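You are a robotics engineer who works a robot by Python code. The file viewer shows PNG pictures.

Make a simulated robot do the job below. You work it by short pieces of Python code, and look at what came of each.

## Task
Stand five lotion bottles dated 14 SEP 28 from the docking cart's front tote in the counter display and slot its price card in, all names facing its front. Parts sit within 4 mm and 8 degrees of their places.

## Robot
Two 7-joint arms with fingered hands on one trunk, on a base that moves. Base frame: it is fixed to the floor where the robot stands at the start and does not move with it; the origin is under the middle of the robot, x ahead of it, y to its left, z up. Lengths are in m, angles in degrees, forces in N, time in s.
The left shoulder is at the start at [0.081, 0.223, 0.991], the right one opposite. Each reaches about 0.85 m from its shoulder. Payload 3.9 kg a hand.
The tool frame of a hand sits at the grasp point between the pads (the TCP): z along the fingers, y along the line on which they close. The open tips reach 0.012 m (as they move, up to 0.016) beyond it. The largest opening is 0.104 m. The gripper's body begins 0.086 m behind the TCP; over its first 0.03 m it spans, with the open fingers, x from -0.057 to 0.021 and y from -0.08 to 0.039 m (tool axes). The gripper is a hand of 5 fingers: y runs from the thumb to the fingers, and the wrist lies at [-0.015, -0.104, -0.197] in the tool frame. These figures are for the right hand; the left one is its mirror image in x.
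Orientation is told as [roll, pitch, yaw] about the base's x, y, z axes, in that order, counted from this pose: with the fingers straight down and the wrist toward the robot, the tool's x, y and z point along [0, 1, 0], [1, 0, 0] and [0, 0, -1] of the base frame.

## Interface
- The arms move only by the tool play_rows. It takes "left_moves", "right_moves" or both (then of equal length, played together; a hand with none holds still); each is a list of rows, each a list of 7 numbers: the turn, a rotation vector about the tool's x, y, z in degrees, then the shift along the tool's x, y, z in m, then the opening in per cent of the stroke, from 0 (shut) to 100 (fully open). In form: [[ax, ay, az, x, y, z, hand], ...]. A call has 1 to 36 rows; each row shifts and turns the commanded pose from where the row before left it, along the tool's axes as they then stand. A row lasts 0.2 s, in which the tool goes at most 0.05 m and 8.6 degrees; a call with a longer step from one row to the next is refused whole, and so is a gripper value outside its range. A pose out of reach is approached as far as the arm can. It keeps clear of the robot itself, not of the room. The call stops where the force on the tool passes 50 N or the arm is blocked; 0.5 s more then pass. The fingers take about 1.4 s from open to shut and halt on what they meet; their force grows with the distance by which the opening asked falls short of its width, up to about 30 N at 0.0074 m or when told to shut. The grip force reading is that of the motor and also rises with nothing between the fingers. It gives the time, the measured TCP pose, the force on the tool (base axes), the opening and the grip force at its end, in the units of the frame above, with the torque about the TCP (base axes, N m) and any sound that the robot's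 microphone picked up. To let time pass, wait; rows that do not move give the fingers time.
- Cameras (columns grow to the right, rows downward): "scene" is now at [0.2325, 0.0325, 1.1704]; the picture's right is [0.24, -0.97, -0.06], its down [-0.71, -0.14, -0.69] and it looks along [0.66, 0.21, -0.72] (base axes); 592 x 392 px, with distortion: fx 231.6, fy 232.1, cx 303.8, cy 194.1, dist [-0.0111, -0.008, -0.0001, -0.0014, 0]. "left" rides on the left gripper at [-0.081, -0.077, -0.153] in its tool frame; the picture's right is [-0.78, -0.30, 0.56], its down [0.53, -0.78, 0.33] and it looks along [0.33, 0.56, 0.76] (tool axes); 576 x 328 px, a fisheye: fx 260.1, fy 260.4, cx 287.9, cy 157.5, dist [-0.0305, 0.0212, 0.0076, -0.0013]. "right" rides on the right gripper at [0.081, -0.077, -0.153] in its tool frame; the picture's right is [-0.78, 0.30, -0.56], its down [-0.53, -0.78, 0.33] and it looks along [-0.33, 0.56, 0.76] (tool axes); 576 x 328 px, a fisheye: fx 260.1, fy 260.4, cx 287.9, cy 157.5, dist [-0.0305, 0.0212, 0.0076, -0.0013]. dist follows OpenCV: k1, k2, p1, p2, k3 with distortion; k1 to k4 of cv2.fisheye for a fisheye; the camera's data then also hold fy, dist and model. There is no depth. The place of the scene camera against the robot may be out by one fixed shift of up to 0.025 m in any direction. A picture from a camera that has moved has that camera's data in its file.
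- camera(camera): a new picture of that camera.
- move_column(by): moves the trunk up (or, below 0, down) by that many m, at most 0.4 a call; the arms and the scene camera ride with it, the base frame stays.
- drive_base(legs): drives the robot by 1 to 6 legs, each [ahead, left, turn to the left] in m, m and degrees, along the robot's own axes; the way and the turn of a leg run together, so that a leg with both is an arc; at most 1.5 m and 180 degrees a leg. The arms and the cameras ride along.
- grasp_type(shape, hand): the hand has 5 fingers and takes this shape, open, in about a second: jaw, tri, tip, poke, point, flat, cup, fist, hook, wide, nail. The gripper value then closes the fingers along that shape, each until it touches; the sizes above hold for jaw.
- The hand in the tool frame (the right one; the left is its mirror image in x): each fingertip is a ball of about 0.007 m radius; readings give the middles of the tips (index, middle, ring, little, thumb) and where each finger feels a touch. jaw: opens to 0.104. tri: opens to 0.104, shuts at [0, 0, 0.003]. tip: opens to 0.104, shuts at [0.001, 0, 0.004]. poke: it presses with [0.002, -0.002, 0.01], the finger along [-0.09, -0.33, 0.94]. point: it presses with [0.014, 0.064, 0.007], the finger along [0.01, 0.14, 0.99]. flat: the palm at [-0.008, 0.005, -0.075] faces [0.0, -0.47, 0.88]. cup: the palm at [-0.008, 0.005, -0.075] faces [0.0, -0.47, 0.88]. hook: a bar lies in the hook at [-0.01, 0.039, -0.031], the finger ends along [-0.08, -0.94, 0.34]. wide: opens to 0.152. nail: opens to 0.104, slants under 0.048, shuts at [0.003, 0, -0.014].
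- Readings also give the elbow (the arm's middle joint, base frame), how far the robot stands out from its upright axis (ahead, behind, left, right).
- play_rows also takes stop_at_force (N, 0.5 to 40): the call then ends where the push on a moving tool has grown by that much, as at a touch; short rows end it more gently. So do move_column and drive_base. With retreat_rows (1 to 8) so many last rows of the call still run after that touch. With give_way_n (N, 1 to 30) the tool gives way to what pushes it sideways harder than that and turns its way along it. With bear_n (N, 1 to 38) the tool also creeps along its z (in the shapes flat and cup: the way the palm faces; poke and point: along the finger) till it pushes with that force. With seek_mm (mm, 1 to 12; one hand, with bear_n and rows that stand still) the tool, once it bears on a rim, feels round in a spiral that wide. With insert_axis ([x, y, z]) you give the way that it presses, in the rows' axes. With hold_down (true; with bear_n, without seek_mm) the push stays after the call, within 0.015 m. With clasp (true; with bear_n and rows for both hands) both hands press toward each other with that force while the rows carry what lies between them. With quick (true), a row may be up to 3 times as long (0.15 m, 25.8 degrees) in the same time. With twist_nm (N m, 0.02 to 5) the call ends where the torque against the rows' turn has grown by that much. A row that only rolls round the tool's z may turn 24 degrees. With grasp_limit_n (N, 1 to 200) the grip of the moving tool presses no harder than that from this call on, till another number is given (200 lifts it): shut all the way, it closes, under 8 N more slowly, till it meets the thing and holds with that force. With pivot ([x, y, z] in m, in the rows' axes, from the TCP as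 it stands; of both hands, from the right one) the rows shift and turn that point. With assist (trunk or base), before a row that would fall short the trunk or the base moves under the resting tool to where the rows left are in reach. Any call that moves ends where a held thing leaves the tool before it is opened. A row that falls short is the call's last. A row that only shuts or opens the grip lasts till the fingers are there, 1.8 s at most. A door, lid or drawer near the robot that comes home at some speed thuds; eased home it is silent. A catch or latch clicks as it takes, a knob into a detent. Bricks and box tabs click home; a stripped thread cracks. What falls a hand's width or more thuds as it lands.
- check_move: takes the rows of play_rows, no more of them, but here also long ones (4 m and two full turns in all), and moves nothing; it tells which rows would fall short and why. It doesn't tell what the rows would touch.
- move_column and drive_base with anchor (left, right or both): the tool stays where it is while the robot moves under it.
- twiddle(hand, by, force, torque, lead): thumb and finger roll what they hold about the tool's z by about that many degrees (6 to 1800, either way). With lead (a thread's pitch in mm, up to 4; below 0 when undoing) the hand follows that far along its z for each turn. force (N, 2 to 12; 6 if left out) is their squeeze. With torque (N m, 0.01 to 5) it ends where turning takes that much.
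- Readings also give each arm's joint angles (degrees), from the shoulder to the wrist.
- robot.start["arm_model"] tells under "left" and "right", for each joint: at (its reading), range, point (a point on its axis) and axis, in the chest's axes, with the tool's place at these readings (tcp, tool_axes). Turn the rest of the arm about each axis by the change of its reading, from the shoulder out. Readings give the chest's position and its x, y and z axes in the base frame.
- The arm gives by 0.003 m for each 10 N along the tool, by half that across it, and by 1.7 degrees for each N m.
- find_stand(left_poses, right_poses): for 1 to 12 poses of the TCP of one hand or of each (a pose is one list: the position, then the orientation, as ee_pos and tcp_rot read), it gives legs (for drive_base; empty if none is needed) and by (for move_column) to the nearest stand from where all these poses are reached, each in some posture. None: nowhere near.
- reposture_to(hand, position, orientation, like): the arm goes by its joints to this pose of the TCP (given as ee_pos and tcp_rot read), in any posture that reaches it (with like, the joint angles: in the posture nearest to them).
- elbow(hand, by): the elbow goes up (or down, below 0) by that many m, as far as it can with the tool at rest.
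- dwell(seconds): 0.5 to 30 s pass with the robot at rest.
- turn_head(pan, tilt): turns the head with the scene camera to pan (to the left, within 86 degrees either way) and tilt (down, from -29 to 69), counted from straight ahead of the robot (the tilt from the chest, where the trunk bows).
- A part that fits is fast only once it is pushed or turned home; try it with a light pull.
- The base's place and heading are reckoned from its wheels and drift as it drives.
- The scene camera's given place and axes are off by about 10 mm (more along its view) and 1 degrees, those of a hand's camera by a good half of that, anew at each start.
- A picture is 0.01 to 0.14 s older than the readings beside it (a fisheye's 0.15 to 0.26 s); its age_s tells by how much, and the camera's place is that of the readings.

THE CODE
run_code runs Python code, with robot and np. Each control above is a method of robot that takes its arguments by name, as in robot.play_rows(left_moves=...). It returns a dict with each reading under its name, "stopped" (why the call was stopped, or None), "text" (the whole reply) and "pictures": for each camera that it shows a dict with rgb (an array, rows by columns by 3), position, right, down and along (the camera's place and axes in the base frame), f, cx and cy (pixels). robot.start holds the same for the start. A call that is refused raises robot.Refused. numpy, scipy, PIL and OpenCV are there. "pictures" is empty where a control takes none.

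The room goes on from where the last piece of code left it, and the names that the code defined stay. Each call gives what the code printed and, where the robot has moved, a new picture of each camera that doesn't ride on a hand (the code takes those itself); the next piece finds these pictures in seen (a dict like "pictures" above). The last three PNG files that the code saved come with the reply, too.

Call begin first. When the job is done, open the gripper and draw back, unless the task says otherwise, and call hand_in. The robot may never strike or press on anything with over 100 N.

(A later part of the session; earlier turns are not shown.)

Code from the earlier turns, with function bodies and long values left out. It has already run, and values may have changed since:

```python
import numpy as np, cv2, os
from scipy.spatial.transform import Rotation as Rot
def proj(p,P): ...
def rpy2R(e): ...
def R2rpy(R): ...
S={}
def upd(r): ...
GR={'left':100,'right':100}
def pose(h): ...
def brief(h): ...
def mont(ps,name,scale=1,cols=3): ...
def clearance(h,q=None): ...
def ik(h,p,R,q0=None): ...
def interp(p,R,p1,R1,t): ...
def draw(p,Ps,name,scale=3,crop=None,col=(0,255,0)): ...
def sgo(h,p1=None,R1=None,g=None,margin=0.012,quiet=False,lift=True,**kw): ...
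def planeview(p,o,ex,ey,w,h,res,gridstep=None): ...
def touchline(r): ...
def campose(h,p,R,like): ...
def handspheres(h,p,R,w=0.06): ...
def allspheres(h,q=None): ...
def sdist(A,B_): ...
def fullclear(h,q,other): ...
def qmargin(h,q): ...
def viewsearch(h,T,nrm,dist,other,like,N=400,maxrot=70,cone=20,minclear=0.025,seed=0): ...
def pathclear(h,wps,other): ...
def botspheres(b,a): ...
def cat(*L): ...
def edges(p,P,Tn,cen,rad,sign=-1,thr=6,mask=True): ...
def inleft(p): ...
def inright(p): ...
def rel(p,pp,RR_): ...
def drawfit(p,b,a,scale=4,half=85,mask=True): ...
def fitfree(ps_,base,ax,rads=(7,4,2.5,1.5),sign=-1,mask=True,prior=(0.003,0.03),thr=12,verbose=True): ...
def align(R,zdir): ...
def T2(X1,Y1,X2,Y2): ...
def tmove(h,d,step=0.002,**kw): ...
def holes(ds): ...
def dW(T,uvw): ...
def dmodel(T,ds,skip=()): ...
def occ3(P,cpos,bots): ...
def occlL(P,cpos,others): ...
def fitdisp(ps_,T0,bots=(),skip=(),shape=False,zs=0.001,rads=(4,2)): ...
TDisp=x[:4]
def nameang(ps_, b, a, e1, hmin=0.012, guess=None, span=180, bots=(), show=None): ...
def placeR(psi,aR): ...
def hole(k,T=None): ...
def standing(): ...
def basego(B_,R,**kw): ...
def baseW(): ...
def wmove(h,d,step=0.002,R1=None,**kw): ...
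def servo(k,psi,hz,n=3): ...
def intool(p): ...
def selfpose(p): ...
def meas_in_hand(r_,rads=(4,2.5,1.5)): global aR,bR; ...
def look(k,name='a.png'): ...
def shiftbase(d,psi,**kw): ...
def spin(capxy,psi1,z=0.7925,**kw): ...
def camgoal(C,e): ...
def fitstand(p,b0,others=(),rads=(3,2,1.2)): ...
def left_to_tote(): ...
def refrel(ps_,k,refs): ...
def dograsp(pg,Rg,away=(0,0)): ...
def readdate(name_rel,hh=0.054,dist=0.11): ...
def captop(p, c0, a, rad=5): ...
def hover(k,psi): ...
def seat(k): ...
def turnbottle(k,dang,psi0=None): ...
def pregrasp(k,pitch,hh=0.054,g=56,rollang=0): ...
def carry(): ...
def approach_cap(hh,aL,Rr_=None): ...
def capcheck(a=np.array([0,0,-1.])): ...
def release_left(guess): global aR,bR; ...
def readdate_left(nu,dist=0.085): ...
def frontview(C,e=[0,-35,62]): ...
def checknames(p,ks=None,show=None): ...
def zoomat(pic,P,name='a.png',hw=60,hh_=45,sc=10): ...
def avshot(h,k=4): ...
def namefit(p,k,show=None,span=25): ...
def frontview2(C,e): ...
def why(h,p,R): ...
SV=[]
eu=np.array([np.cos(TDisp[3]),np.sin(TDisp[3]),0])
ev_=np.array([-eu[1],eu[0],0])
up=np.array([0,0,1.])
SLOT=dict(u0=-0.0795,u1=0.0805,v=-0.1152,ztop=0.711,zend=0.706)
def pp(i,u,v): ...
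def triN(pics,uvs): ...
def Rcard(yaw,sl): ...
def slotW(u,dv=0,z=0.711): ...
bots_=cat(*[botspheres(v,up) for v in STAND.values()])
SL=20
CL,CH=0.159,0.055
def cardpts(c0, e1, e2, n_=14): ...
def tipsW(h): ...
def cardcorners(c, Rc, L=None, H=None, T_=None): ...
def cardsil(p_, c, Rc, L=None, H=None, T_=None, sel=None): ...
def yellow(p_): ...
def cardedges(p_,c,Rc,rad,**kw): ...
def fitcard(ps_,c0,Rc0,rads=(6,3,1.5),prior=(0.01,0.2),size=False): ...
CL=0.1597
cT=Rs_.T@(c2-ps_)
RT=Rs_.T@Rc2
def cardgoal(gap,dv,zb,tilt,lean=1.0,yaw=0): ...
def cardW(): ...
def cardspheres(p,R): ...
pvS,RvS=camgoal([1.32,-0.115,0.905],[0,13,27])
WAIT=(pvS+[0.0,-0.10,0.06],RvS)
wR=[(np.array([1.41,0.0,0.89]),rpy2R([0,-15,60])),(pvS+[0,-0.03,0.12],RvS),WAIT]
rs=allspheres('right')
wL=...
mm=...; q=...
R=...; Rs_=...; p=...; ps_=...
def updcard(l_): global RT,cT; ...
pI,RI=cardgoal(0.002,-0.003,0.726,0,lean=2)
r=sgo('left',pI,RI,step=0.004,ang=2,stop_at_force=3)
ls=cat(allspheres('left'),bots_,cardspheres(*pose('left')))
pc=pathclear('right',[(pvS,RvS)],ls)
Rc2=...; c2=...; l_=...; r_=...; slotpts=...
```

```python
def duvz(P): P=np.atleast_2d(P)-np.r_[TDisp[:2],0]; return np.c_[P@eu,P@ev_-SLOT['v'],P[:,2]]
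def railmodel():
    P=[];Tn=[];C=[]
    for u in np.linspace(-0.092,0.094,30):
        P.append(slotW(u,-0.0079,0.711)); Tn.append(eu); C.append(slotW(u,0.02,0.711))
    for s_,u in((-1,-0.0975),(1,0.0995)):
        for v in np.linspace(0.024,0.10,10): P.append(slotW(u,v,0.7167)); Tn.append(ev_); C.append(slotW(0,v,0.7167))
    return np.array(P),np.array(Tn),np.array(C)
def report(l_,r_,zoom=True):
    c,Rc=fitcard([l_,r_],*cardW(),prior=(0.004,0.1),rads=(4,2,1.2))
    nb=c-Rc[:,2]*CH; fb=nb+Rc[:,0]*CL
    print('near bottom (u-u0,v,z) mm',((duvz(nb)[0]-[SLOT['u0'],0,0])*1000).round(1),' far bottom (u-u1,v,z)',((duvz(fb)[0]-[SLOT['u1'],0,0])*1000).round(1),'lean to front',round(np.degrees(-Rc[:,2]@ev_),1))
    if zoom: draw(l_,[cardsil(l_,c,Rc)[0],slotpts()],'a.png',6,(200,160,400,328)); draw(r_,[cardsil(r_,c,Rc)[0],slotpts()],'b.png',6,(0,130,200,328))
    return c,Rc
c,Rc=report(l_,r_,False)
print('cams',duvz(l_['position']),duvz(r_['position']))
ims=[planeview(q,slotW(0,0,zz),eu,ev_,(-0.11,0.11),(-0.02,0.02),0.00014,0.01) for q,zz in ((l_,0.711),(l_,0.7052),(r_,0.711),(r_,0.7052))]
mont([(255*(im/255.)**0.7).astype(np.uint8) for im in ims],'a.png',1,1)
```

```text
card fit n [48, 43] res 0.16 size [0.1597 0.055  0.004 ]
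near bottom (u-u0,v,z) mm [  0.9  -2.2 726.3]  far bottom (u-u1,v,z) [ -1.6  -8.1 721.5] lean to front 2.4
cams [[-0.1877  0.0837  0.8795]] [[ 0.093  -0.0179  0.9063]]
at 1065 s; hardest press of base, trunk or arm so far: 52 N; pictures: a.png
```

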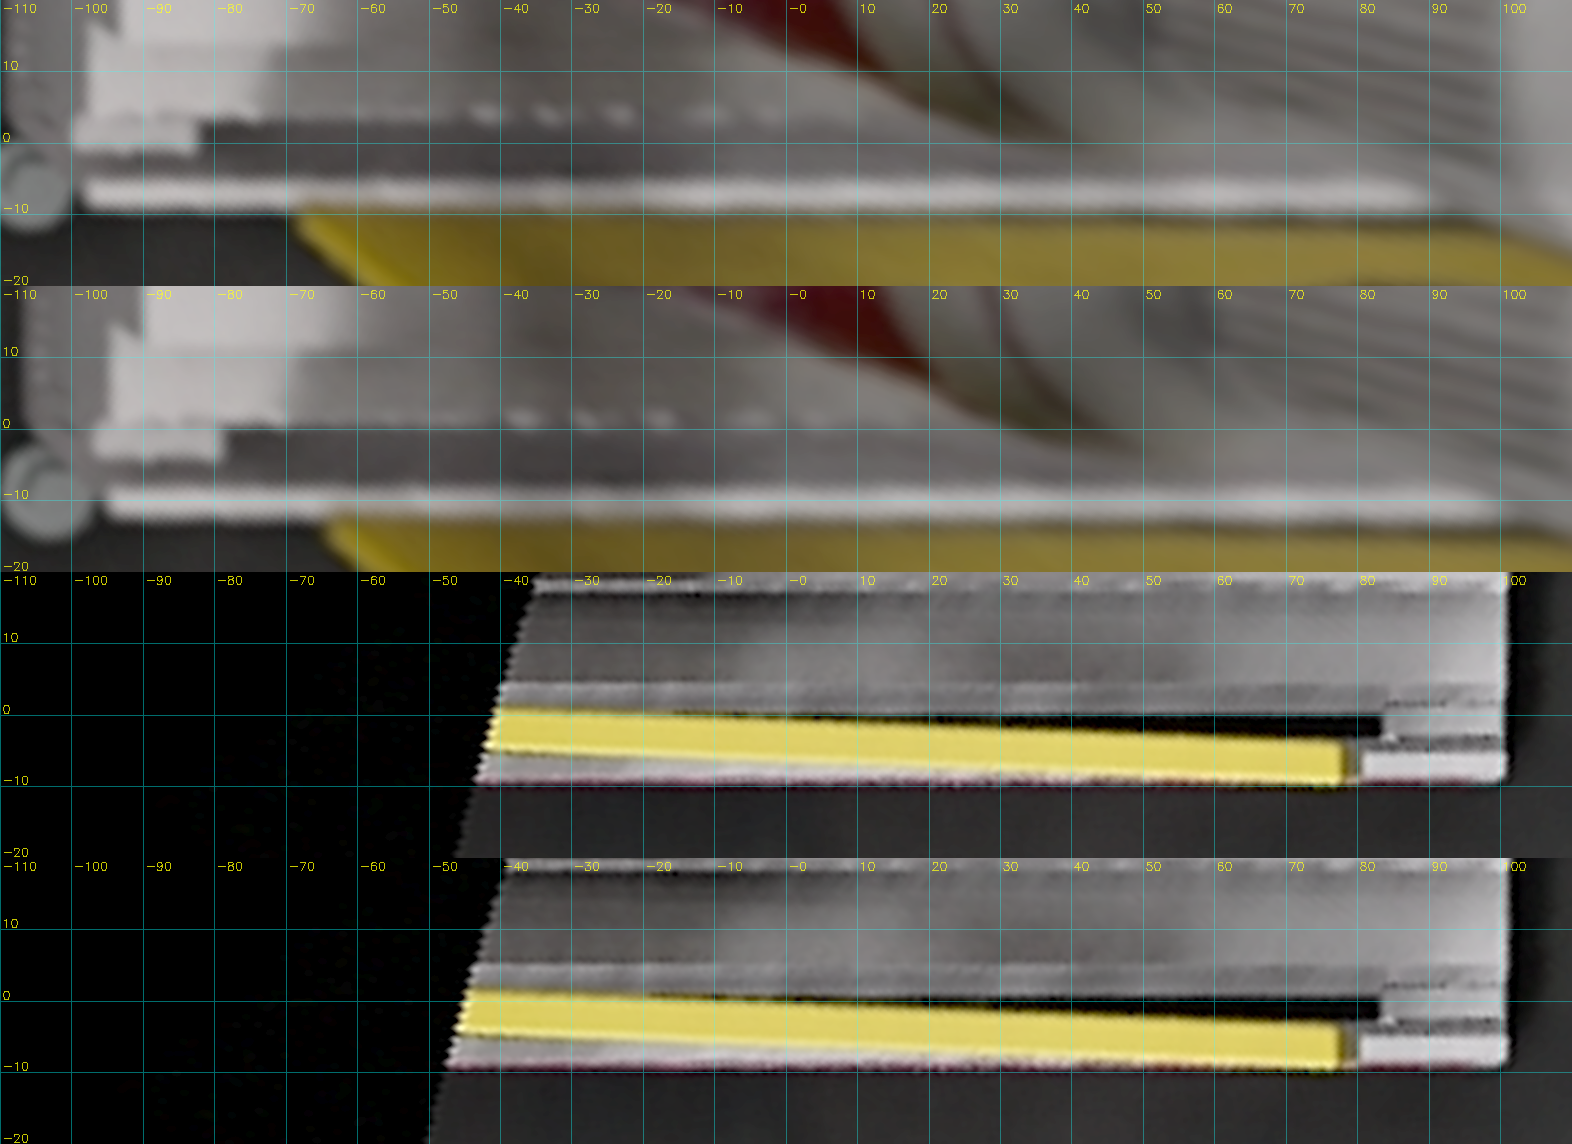

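```python
def relmove(h,dp,rv=(0,0,0),piv=None,step=0.002,ang=0.7,**kw):
    p,R=pose(h); dp=np.array(dp,float); rv=np.array(rv,float); piv=p if piv is None else np.array(piv)
    N=int(max(1,np.ceil(np.linalg.norm(dp)/step),np.ceil(np.linalg.norm(rv)/ang))); rows=[]; pa,Ra=p,R
    for i in range(1,N+1):
        Q=Rot.from_rotvec(rv*i/N,degrees=True).as_matrix(); pb=piv+dp*i/N+Q@(p-piv); Rb=Q@R
        rows.append(list(Rot.from_matrix(Ra.T@Rb).as_rotvec(degrees=True))+list(Ra.T@(pb-pa))+[GR[h]]); pa,Ra=pb,Rb
    r=upd(robot.play_rows(**{h+'_moves':[[float(v) for v in w] for w in rows]},**kw)); brief(h); return r
def cardto(c,Rc,gap,dv,zb,tilt,lean=2,yaw=0,**kw):
    Rd=np.stack([eu,-ev_,up],1); Rd=Rot.from_rotvec(up*np.radians(yaw)).as_matrix()@Rot.from_rotvec(-ev_*np.radians(tilt)).as_matrix()@Rot.from_rotvec(eu*np.radians(lean)).as_matrix()@Rd
    nb=c-Rc[:,2]*CH; rv=Rot.from_matrix(Rd@Rc.T).as_rotvec(degrees=True); dp=slotW(SLOT['u0']+gap,dv,zb)-nb; print('move',dp,rv.round(2))
    return relmove('left',dp,rv,nb,**kw)
def see():
    global l_,r_,c,Rc,cT,RT
    upd(robot.dwell(seconds=0.7)); print('mean F',S['left_mean force'],touchline(S)); l_=avshot('left',2); r_=avshot('right',2); updcard(l_); c,Rc=report(l_,r_)
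r=cardto(c,Rc,0.002,-0.0006,0.717,2.0,stop_at_force=3); see()
```

```text
move [ 0.0009  0.0017 -0.0093] [-0.11 -3.76  2.1 ]
left t 1066.4 pos [1.1678, -0.1124, 0.7606] rpy [24.6, -4.7, -87.2] F [-0.4, 0.1, 0.0] w 0.0053 gf 20.0 J [85.9, 8.5, -77.2, 79.6, 103.3, -59.9, -80.0] elb [0.8042, 0.0978, 0.9125] STOP: None
mean F [0.22, -0.05, -0.1] ['left_touch: [[-0.0082, 0.003, 0.0019], [0.0097, 0.0039, 0.0035], -, -, [0.0005, -0.0004, 0.0023]]']
  card fit n [45] res 0.18 size [0.1597 0.055  0.004 ]
  moved in hand [-0.0003 -0.0003 -0.0001] [ 0.34 -0.4   1.  ]
  card fit n [44, 31] res 0.16 size [0.1597 0.055  0.004 ]
near bottom (u-u0,v,z) mm [  0.3  -0.5 718.8]  far bottom (u-u1,v,z) [ -2.3  -1.4 727. ] lean to front 2.8
at 1067 s; hardest press of base, trunk or arm so far: 52 N; pictures: scene, a.png, b.png
```

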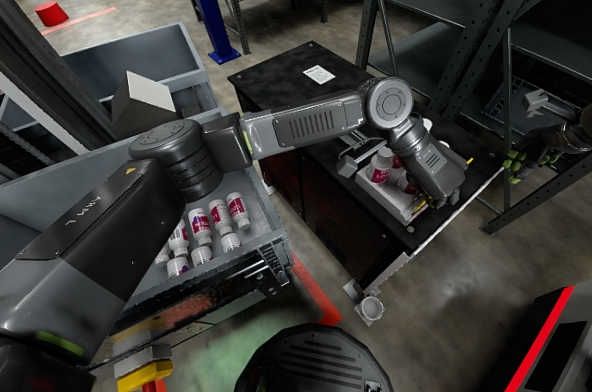

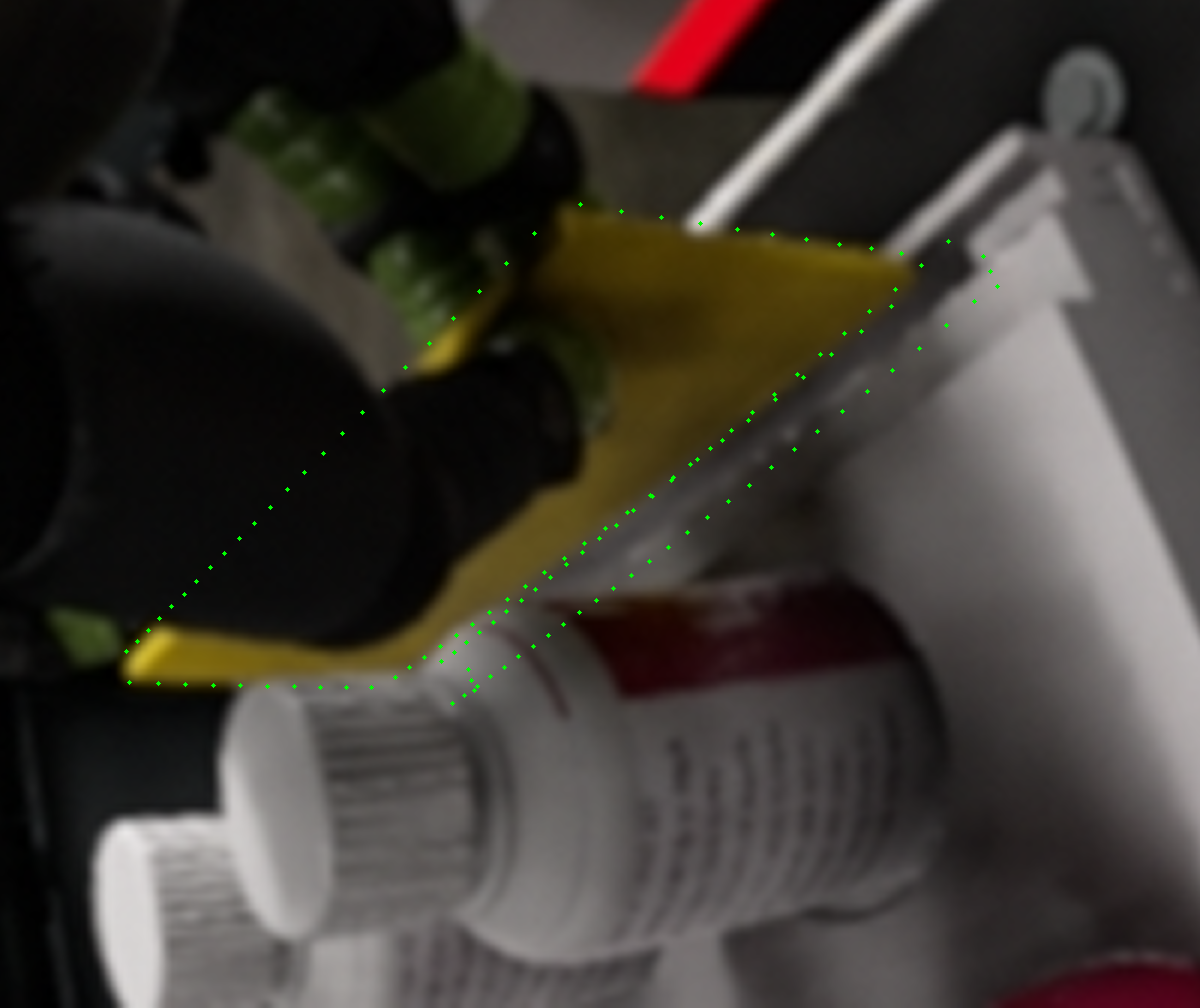

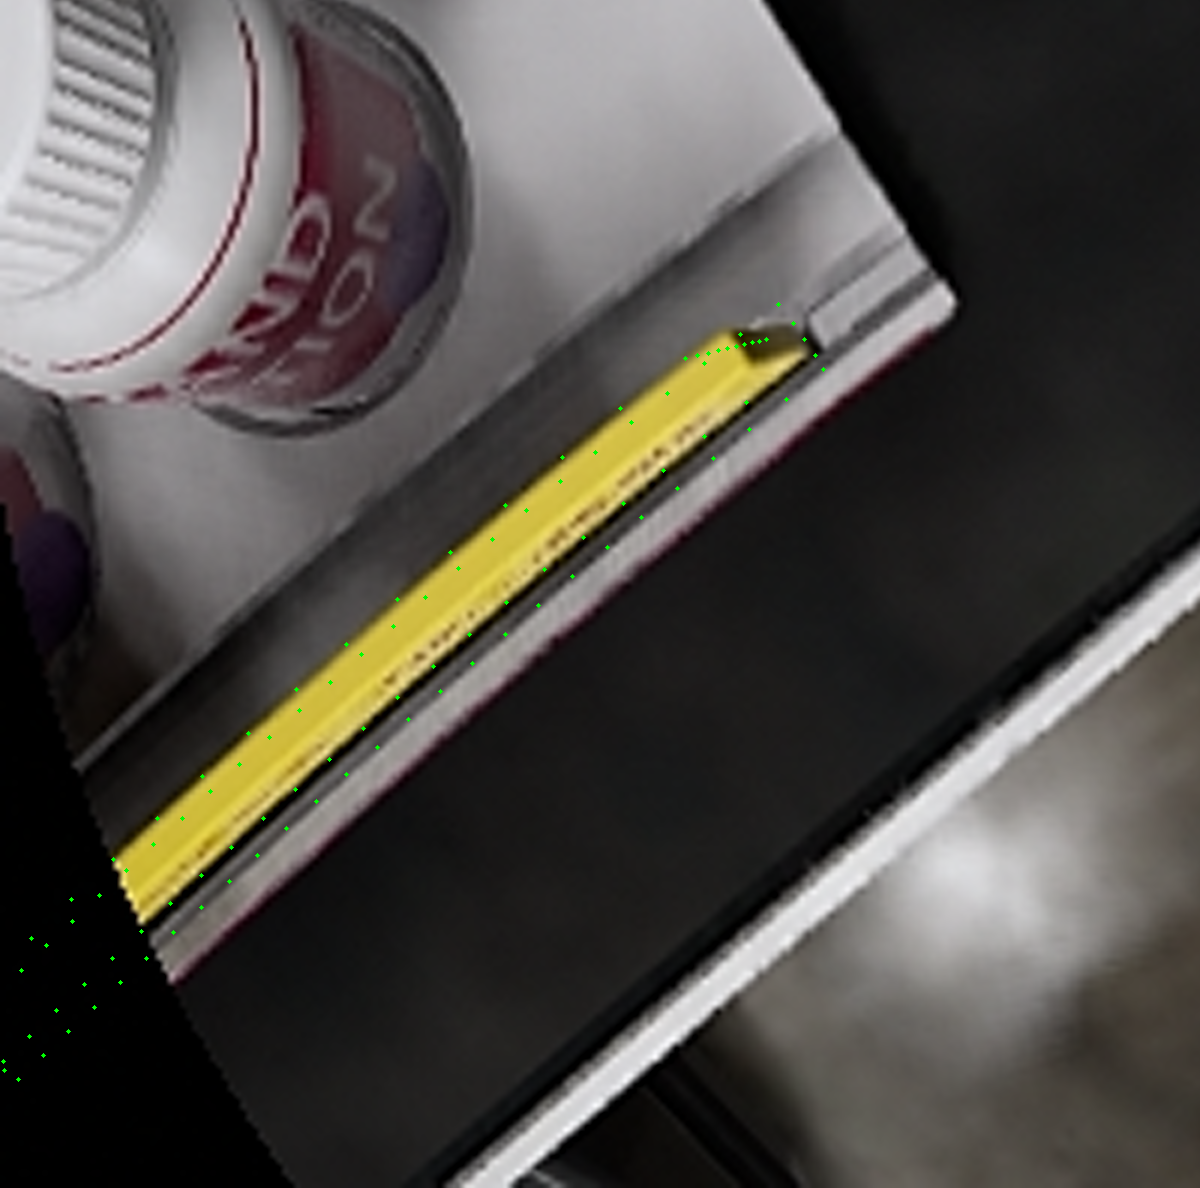

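```python
nb=c-Rc[:,2]*CH
r=relmove('left',-eu*0.0007-up*0.010,ev_*1.0,nb,step=0.001,stop_at_force=2.5); see()
def rectR(zs=(0.7052,),name='c.png'):
    ims=[planeview(r_,slotW(0,0,zz),eu,ev_,(0.03,0.105),(-0.012,0.012),0.00005,0.005) for zz in zs]+[planeview(l_,slotW(0,0,zz),eu,ev_,(-0.105,-0.03),(-0.012,0.012),0.00005,0.005) for zz in zs]
    mont([(255*(im/255.)**0.7).astype(np.uint8) for im in ims],name,1,1)
rectR()
```

```text
left t 1069.6 pos [1.167, -0.1132, 0.7514] rpy [23.7, -4.9, -87.0] F [0.2, -0.8, 0.3] w 0.0053 gf 20.0 J [85.0, 8.1, -77.4, 78.5, 103.2, -60.2, -80.6] elb [0.8059, 0.0935, 0.9062] STOP: None
mean F [0.27, -0.07, -0.5] ['left_touch: [[-0.009, 0.0027, 0.0021], [0.0101, 0.0042, 0.0025], -, -, [-0.0001, -0.0003, 0.0026]]']
  card fit n [37] res 0.23 size [0.1597 0.055  0.004 ]
  moved in hand [ 0.0001  0.0001 -0.    ] [-0.01 -0.3  -0.26]
  card fit n [33, 33] res 0.23 size [0.1597 0.055  0.004 ]
near bottom (u-u0,v,z) mm [  1.4  -0.5 707.5]  far bottom (u-u1,v,z) [ -1.   -0.9 711.8] lean to front 2.2
at 1070 s; hardest press of base, trunk or arm so far: 52 N; pictures: scene, a.png, b.png, c.png
```

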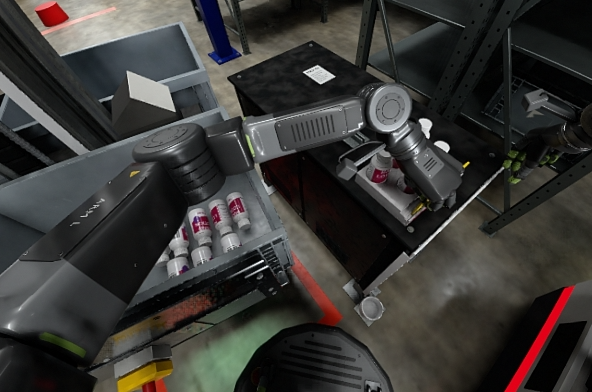

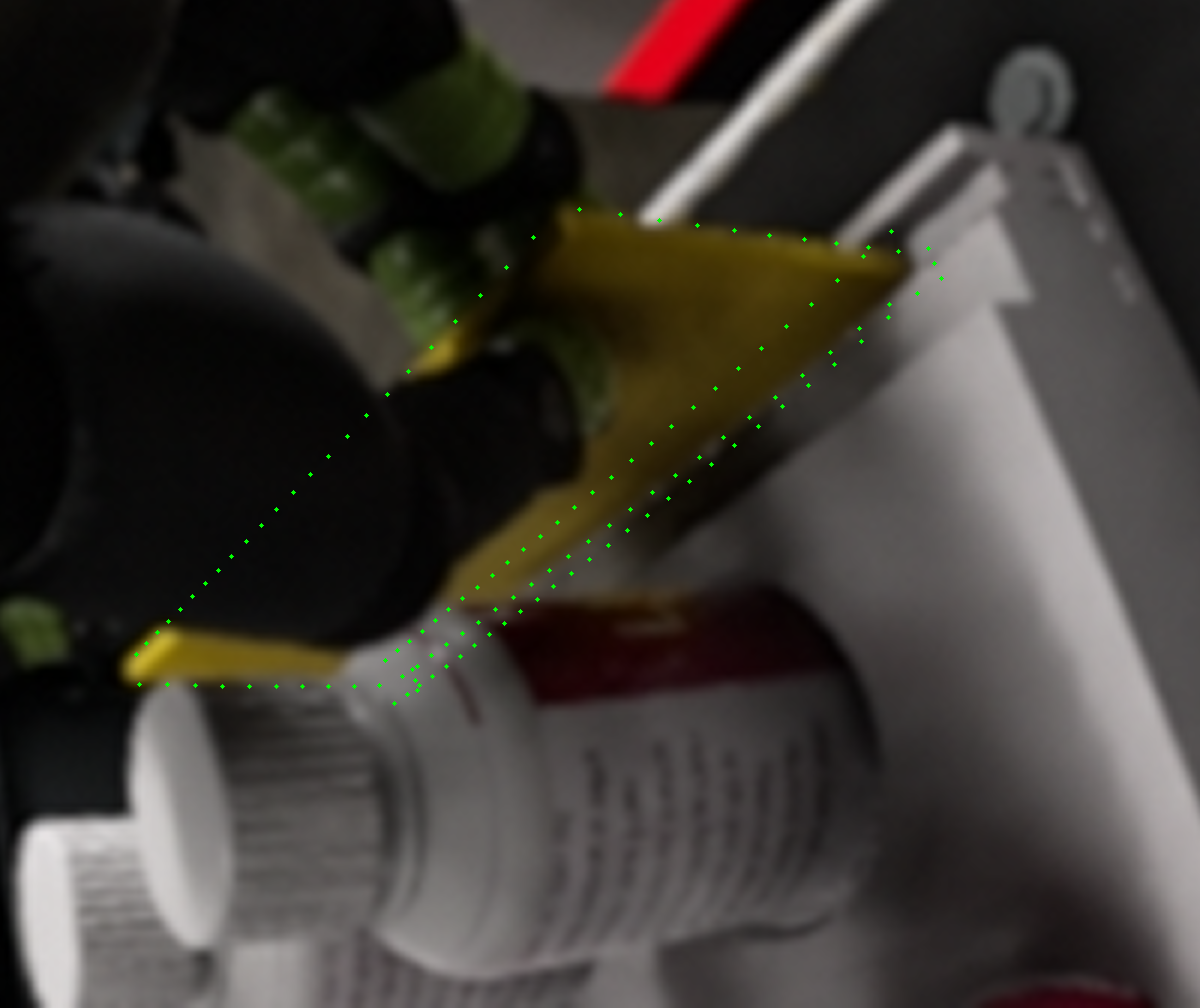

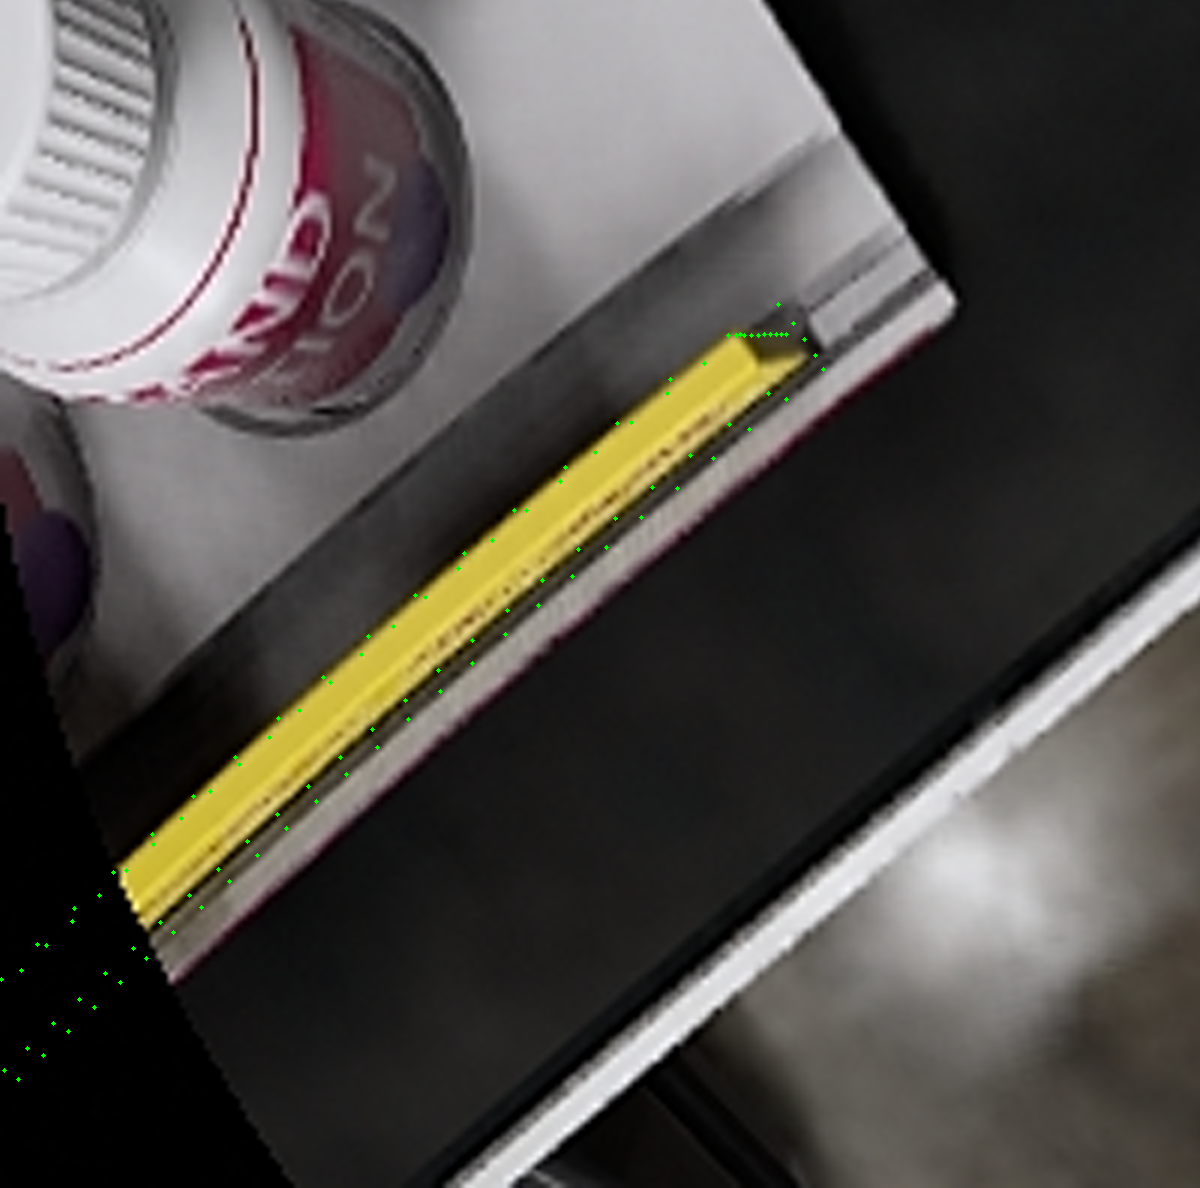

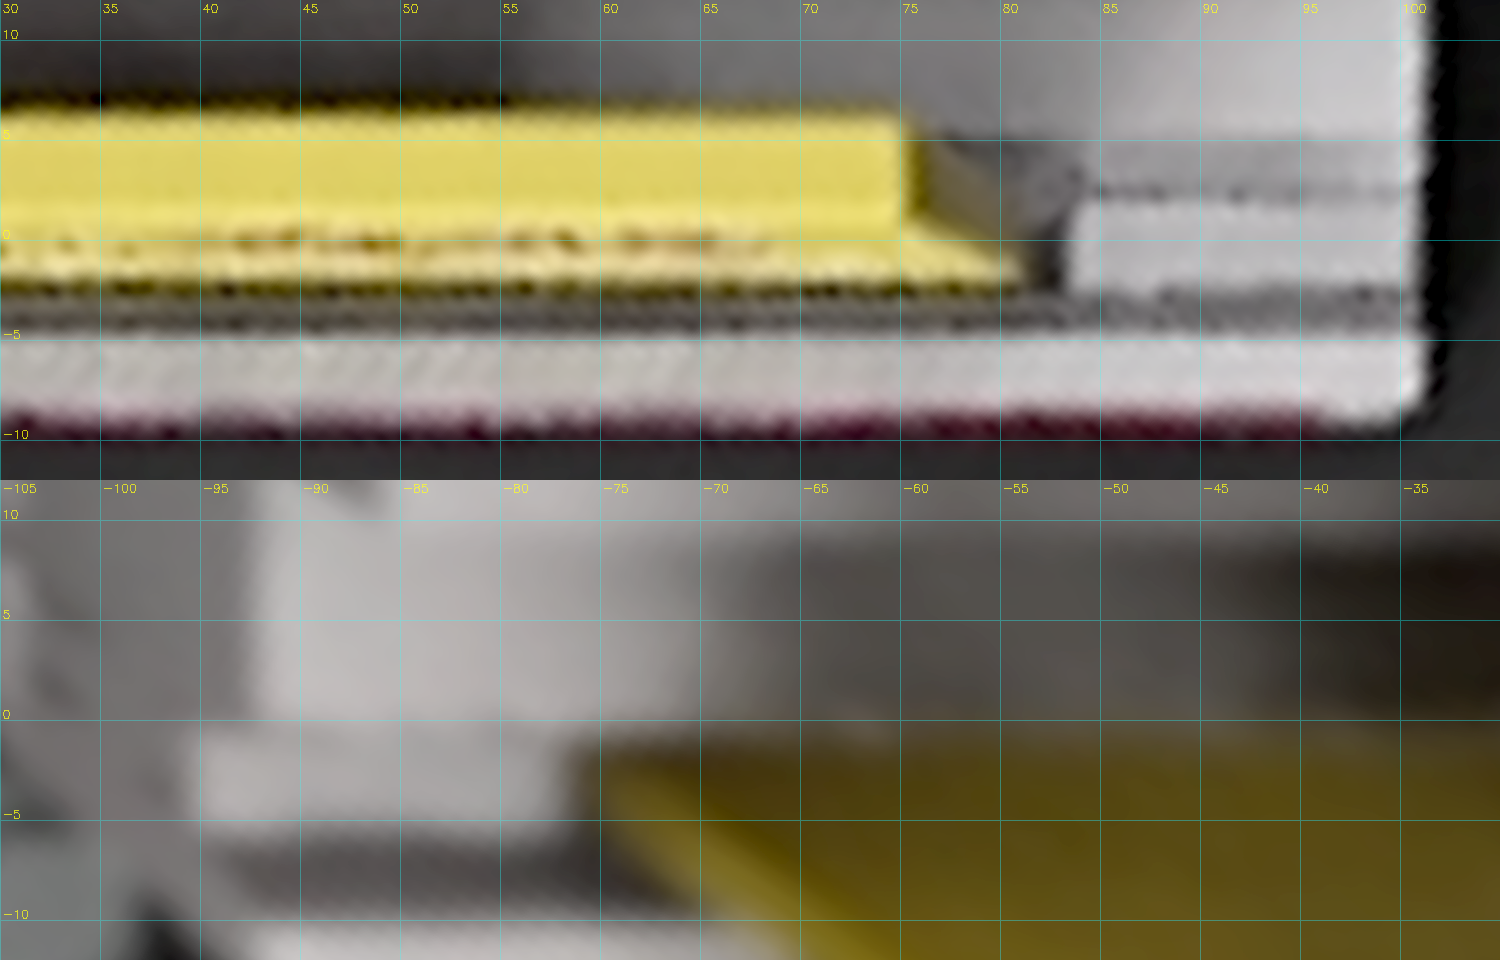

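```python
nb=c-Rc[:,2]*CH
r=relmove('left',eu*0.0006,(0,0,0),nb,step=0.001)
r=relmove('left',-up*0.008,ev_*0.8,nb,step=0.001,stop_at_force=2.5); see(); rectR()
```

```text
left t 1070.8 pos [1.1676, -0.1125, 0.7484] rpy [23.7, -4.9, -87.0] F [0.8, 0.1, -0.2] w 0.0053 gf 20.1 J [85.0, 8.1, -77.4, 78.3, 103.2, -60.3, -80.8] elb [0.8059, 0.0935, 0.9062] STOP: None
left t 1072.8 pos [1.1685, -0.1127, 0.741] rpy [22.8, -4.9, -87.0] F [-0.6, 0.4, 1.0] w 0.0059 gf 19.7 J [84.4, 7.3, -77.6, 76.8, 103.3, -60.8, -81.5] elb [0.8063, 0.0914, 0.9007] STOP: None
mean F [-0.04, -0.02, -0.15] ['left_touch: [[-0.0056, 0.0035, 0.0034], [0.0095, 0.0028, 0.0019], -, -, [0.0007, -0.0014, 0.0026]]']
  card fit n [33] res 0.21 size [0.1597 0.055  0.004 ]
  moved in hand [ 0.0016 -0.0004  0.001 ] [-3.61  1.57 -1.41]
  card fit n [27, 43] res 0.26 size [0.1597 0.055  0.004 ]
near bottom (u-u0,v,z) mm [  3.3  -3.4 702.3]  far bottom (u-u1,v,z) [  0.9  -2.  706.6] lean to front -0.5
at 1073 s; hardest press of base, trunk or arm so far: 52 N; pictures: scene, a.png, b.png, c.png
```

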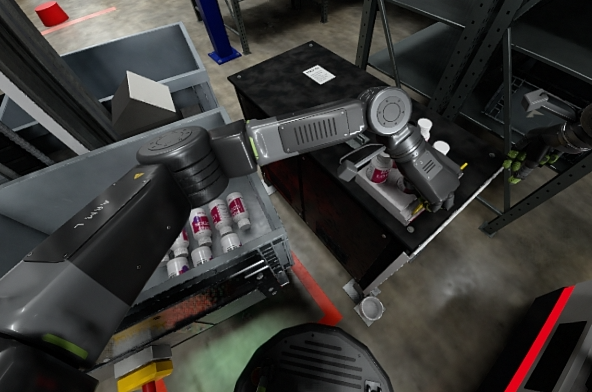

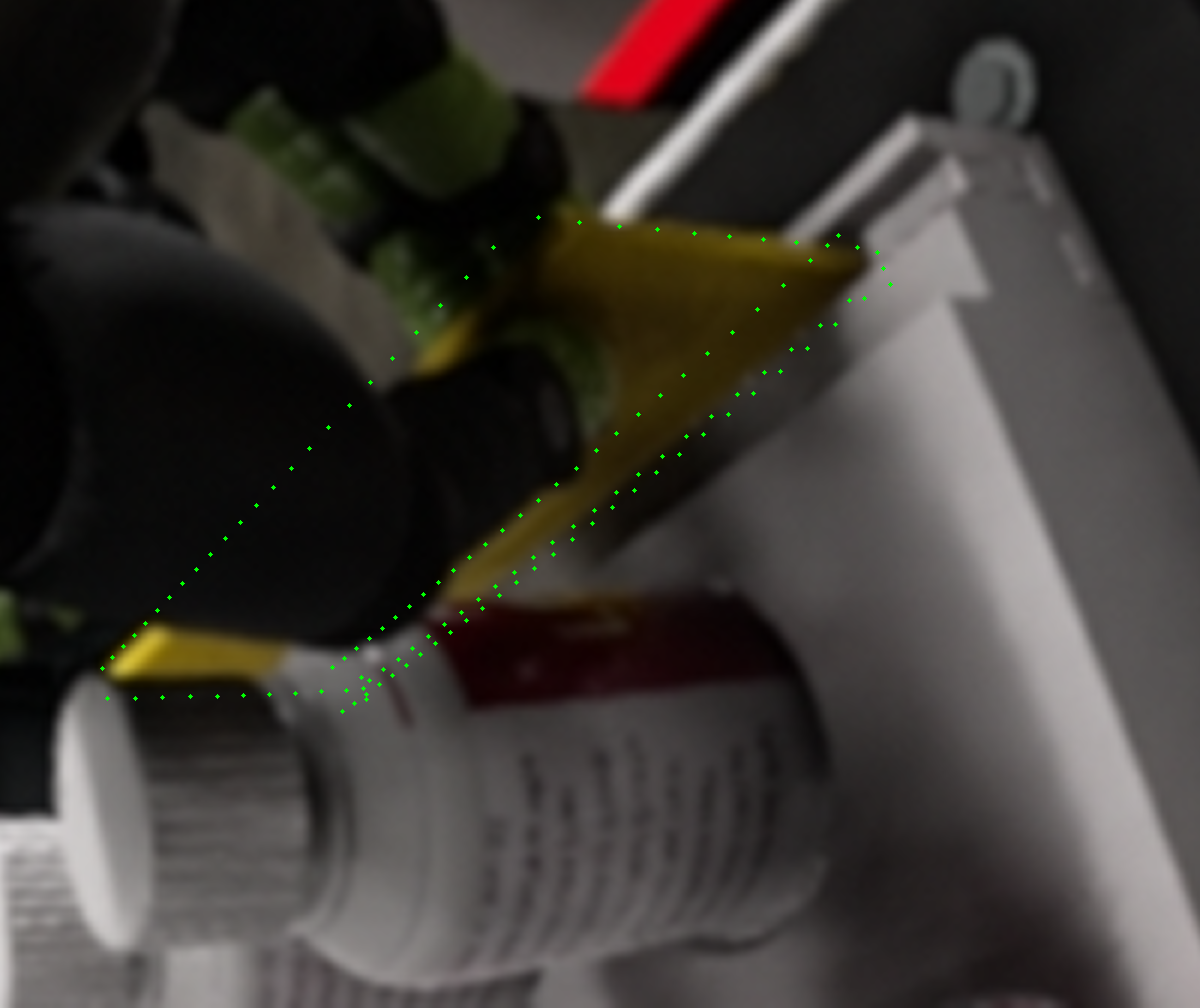

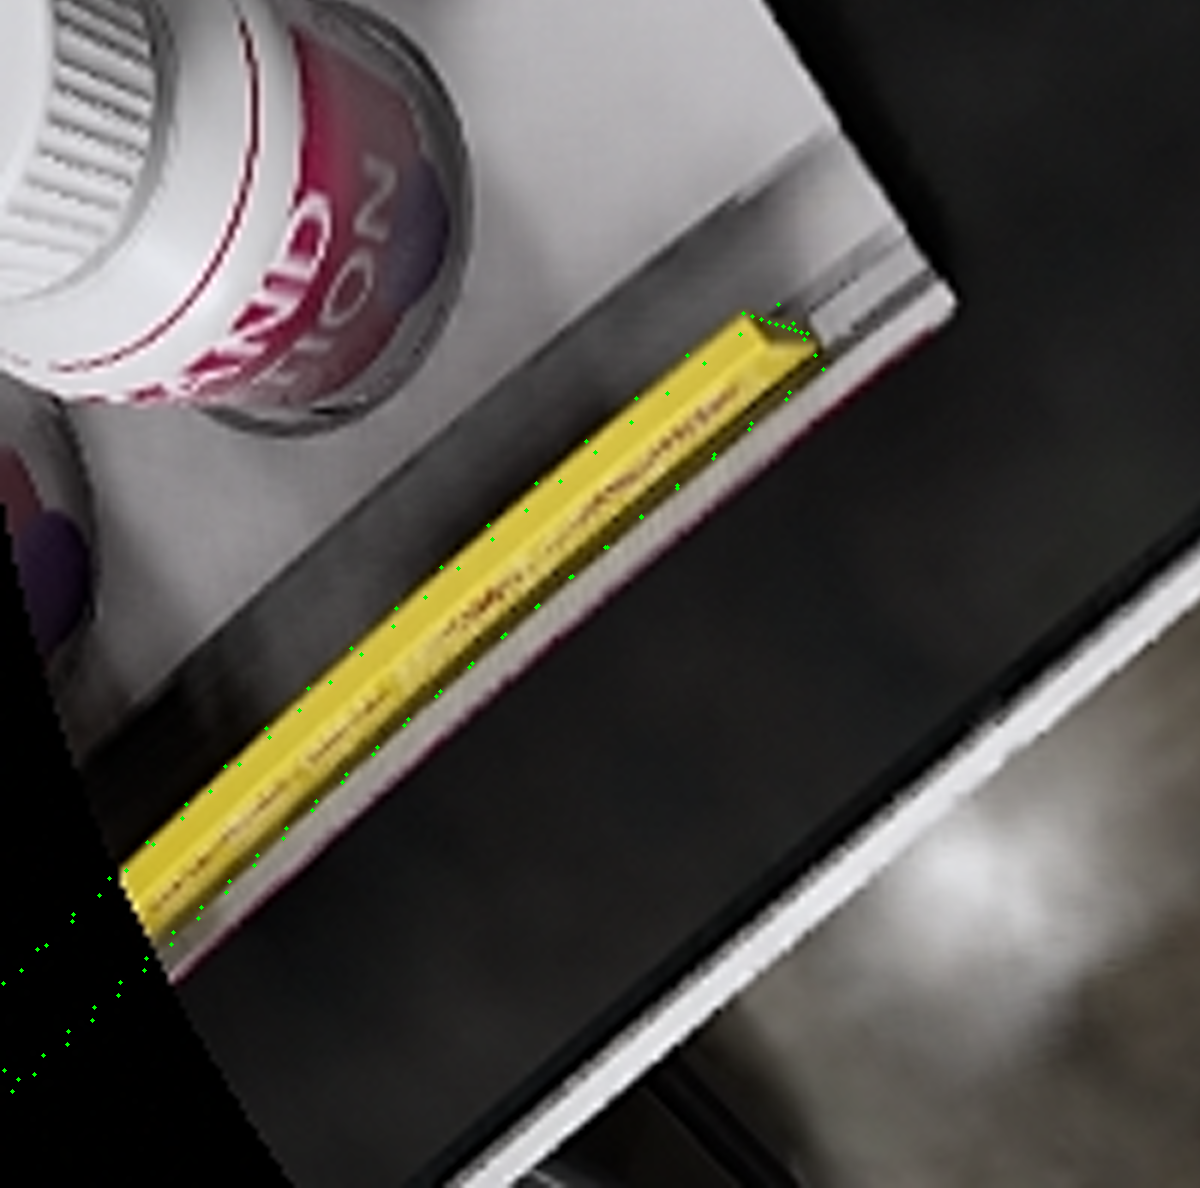

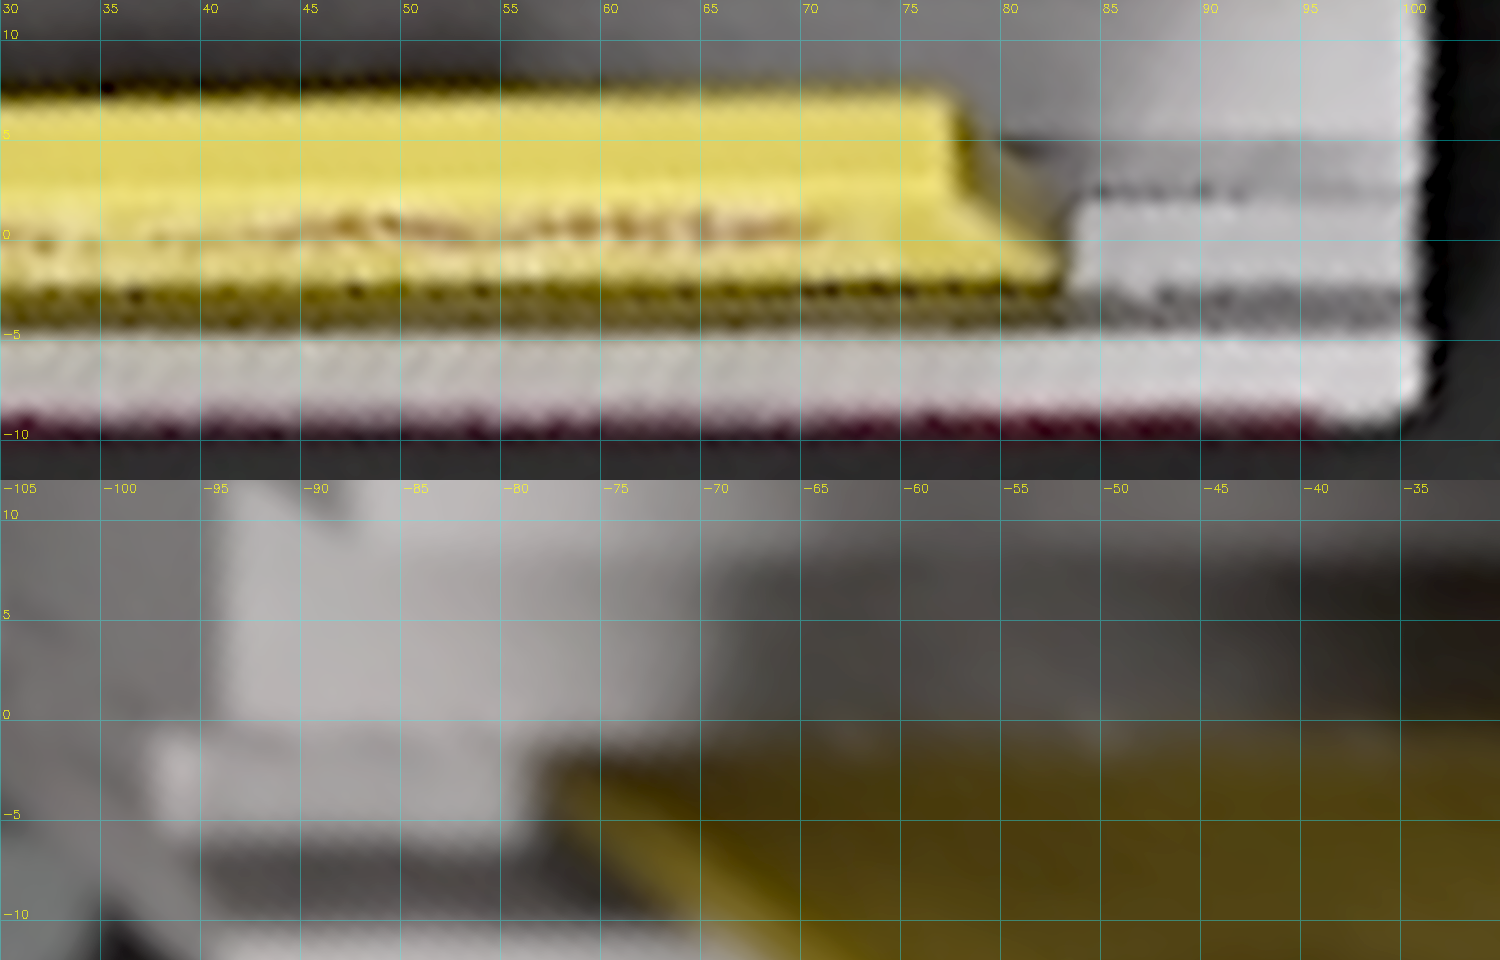

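```python
ls=cat(allspheres('left'),bots_,cardspheres(*pose('left'))); oth=ls
for C,e in (([1.27,-0.26,0.85],[0,-25,65]),([1.26,-0.27,0.82],[0,-35,75]),([1.25,-0.28,0.82],[0,-30,80])):
    pv,Rv=camgoal(C,e); cp=campose('right',pv,Rv,SV[0]); wps=[(pvS+[0,-0.06,0.03],RvS),(pv,Rv)]
    print(e,pv,why('right',pv,Rv),pathclear('right',wps,ls),proj(cp,np.array([slotW(-0.08),slotW(0),slotW(0.08),slotW(-0.08,0,0.76),slotW(0.08,0,0.76)])).round().tolist())
```

```text
[0, -25, 65] [ 1.4049 -0.1721  0.7381] (np.float64(0.0001), (0.0703, 'palm', 'shelf'), np.float64(0.093), np.float64(0.075), np.float64(0.2693), array([ 105.,   73., -116.,   97.,   34.,   -6.,   55.])) 0.0616 [[-44.0, 81.0], [53.0, 105.0], [147.0, 129.0], [-48.0, 13.0], [171.0, 80.0]]
[0, -35, 75] [ 1.3821 -0.1432  0.7336] (np.float64(0.0), (0.0912, 'palm', 'shelf'), np.float64(0.0585), np.float64(0.0402), np.float64(0.2305), array([ 74.,  72., -84.,  93.,  18.,   6.,  59.])) 0.04023937359409905 [[-3.0, 73.0], [88.0, 115.0], [181.0, 156.0], [13.0, 4.0], [213.0, 105.0]]
[0, -30, 80] [ 1.3592 -0.151   0.7205] (np.float64(0.0001), (0.0896, 'palm', 'bench'), np.float64(0.0349), np.float64(0.0182), np.float64(0.2227), array([ 106.,   70., -124.,   95.,   44.,   11.,   40.])) 0.018249276519653142 [[49.0, 60.0], [133.0, 103.0], [220.0, 145.0], [68.0, -2.0], [255.0, 100.0]]
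at 1073 s; hardest press of base, trunk or arm so far: 52 N; pictures: none, as the robot has not moved
```

```python
pvF,RvF=camgoal([1.245,-0.30,0.83],[0,-32,76]); wps=[(pvS+[0,-0.06,0.03],RvS),(pvF,RvF)]
pc=pathclear('right',wps,ls); print(pc,why('right',pvF,RvF))
def frontrect(q,name='c.png'):
    im=planeview(q,slotW(0,-0.002,0),eu,up,(-0.11,0.11),(0.675,0.775),0.00014,0.01); mont([im],name,1,1)
if pc>0.03:
    for p,R in wps: sgo('right',p,R,quiet=True)
    upd(robot.dwell(seconds=0.7)); r_=avshot('right',2); frontrect(r_); draw(r_,[slotpts()],'a.png',5,(0,0,280,220))
```

```text
0.038228476482180404 (np.float64(0.0001), (0.1069, 'palm', 'bench'), np.float64(0.0549), np.float64(0.0382), np.float64(0.2476), array([  92.,   78., -105.,  100.,   33.,    7.,   47.]))
at 1079 s; hardest press of base, trunk or arm so far: 52 N; pictures: scene, c.png, a.png
```

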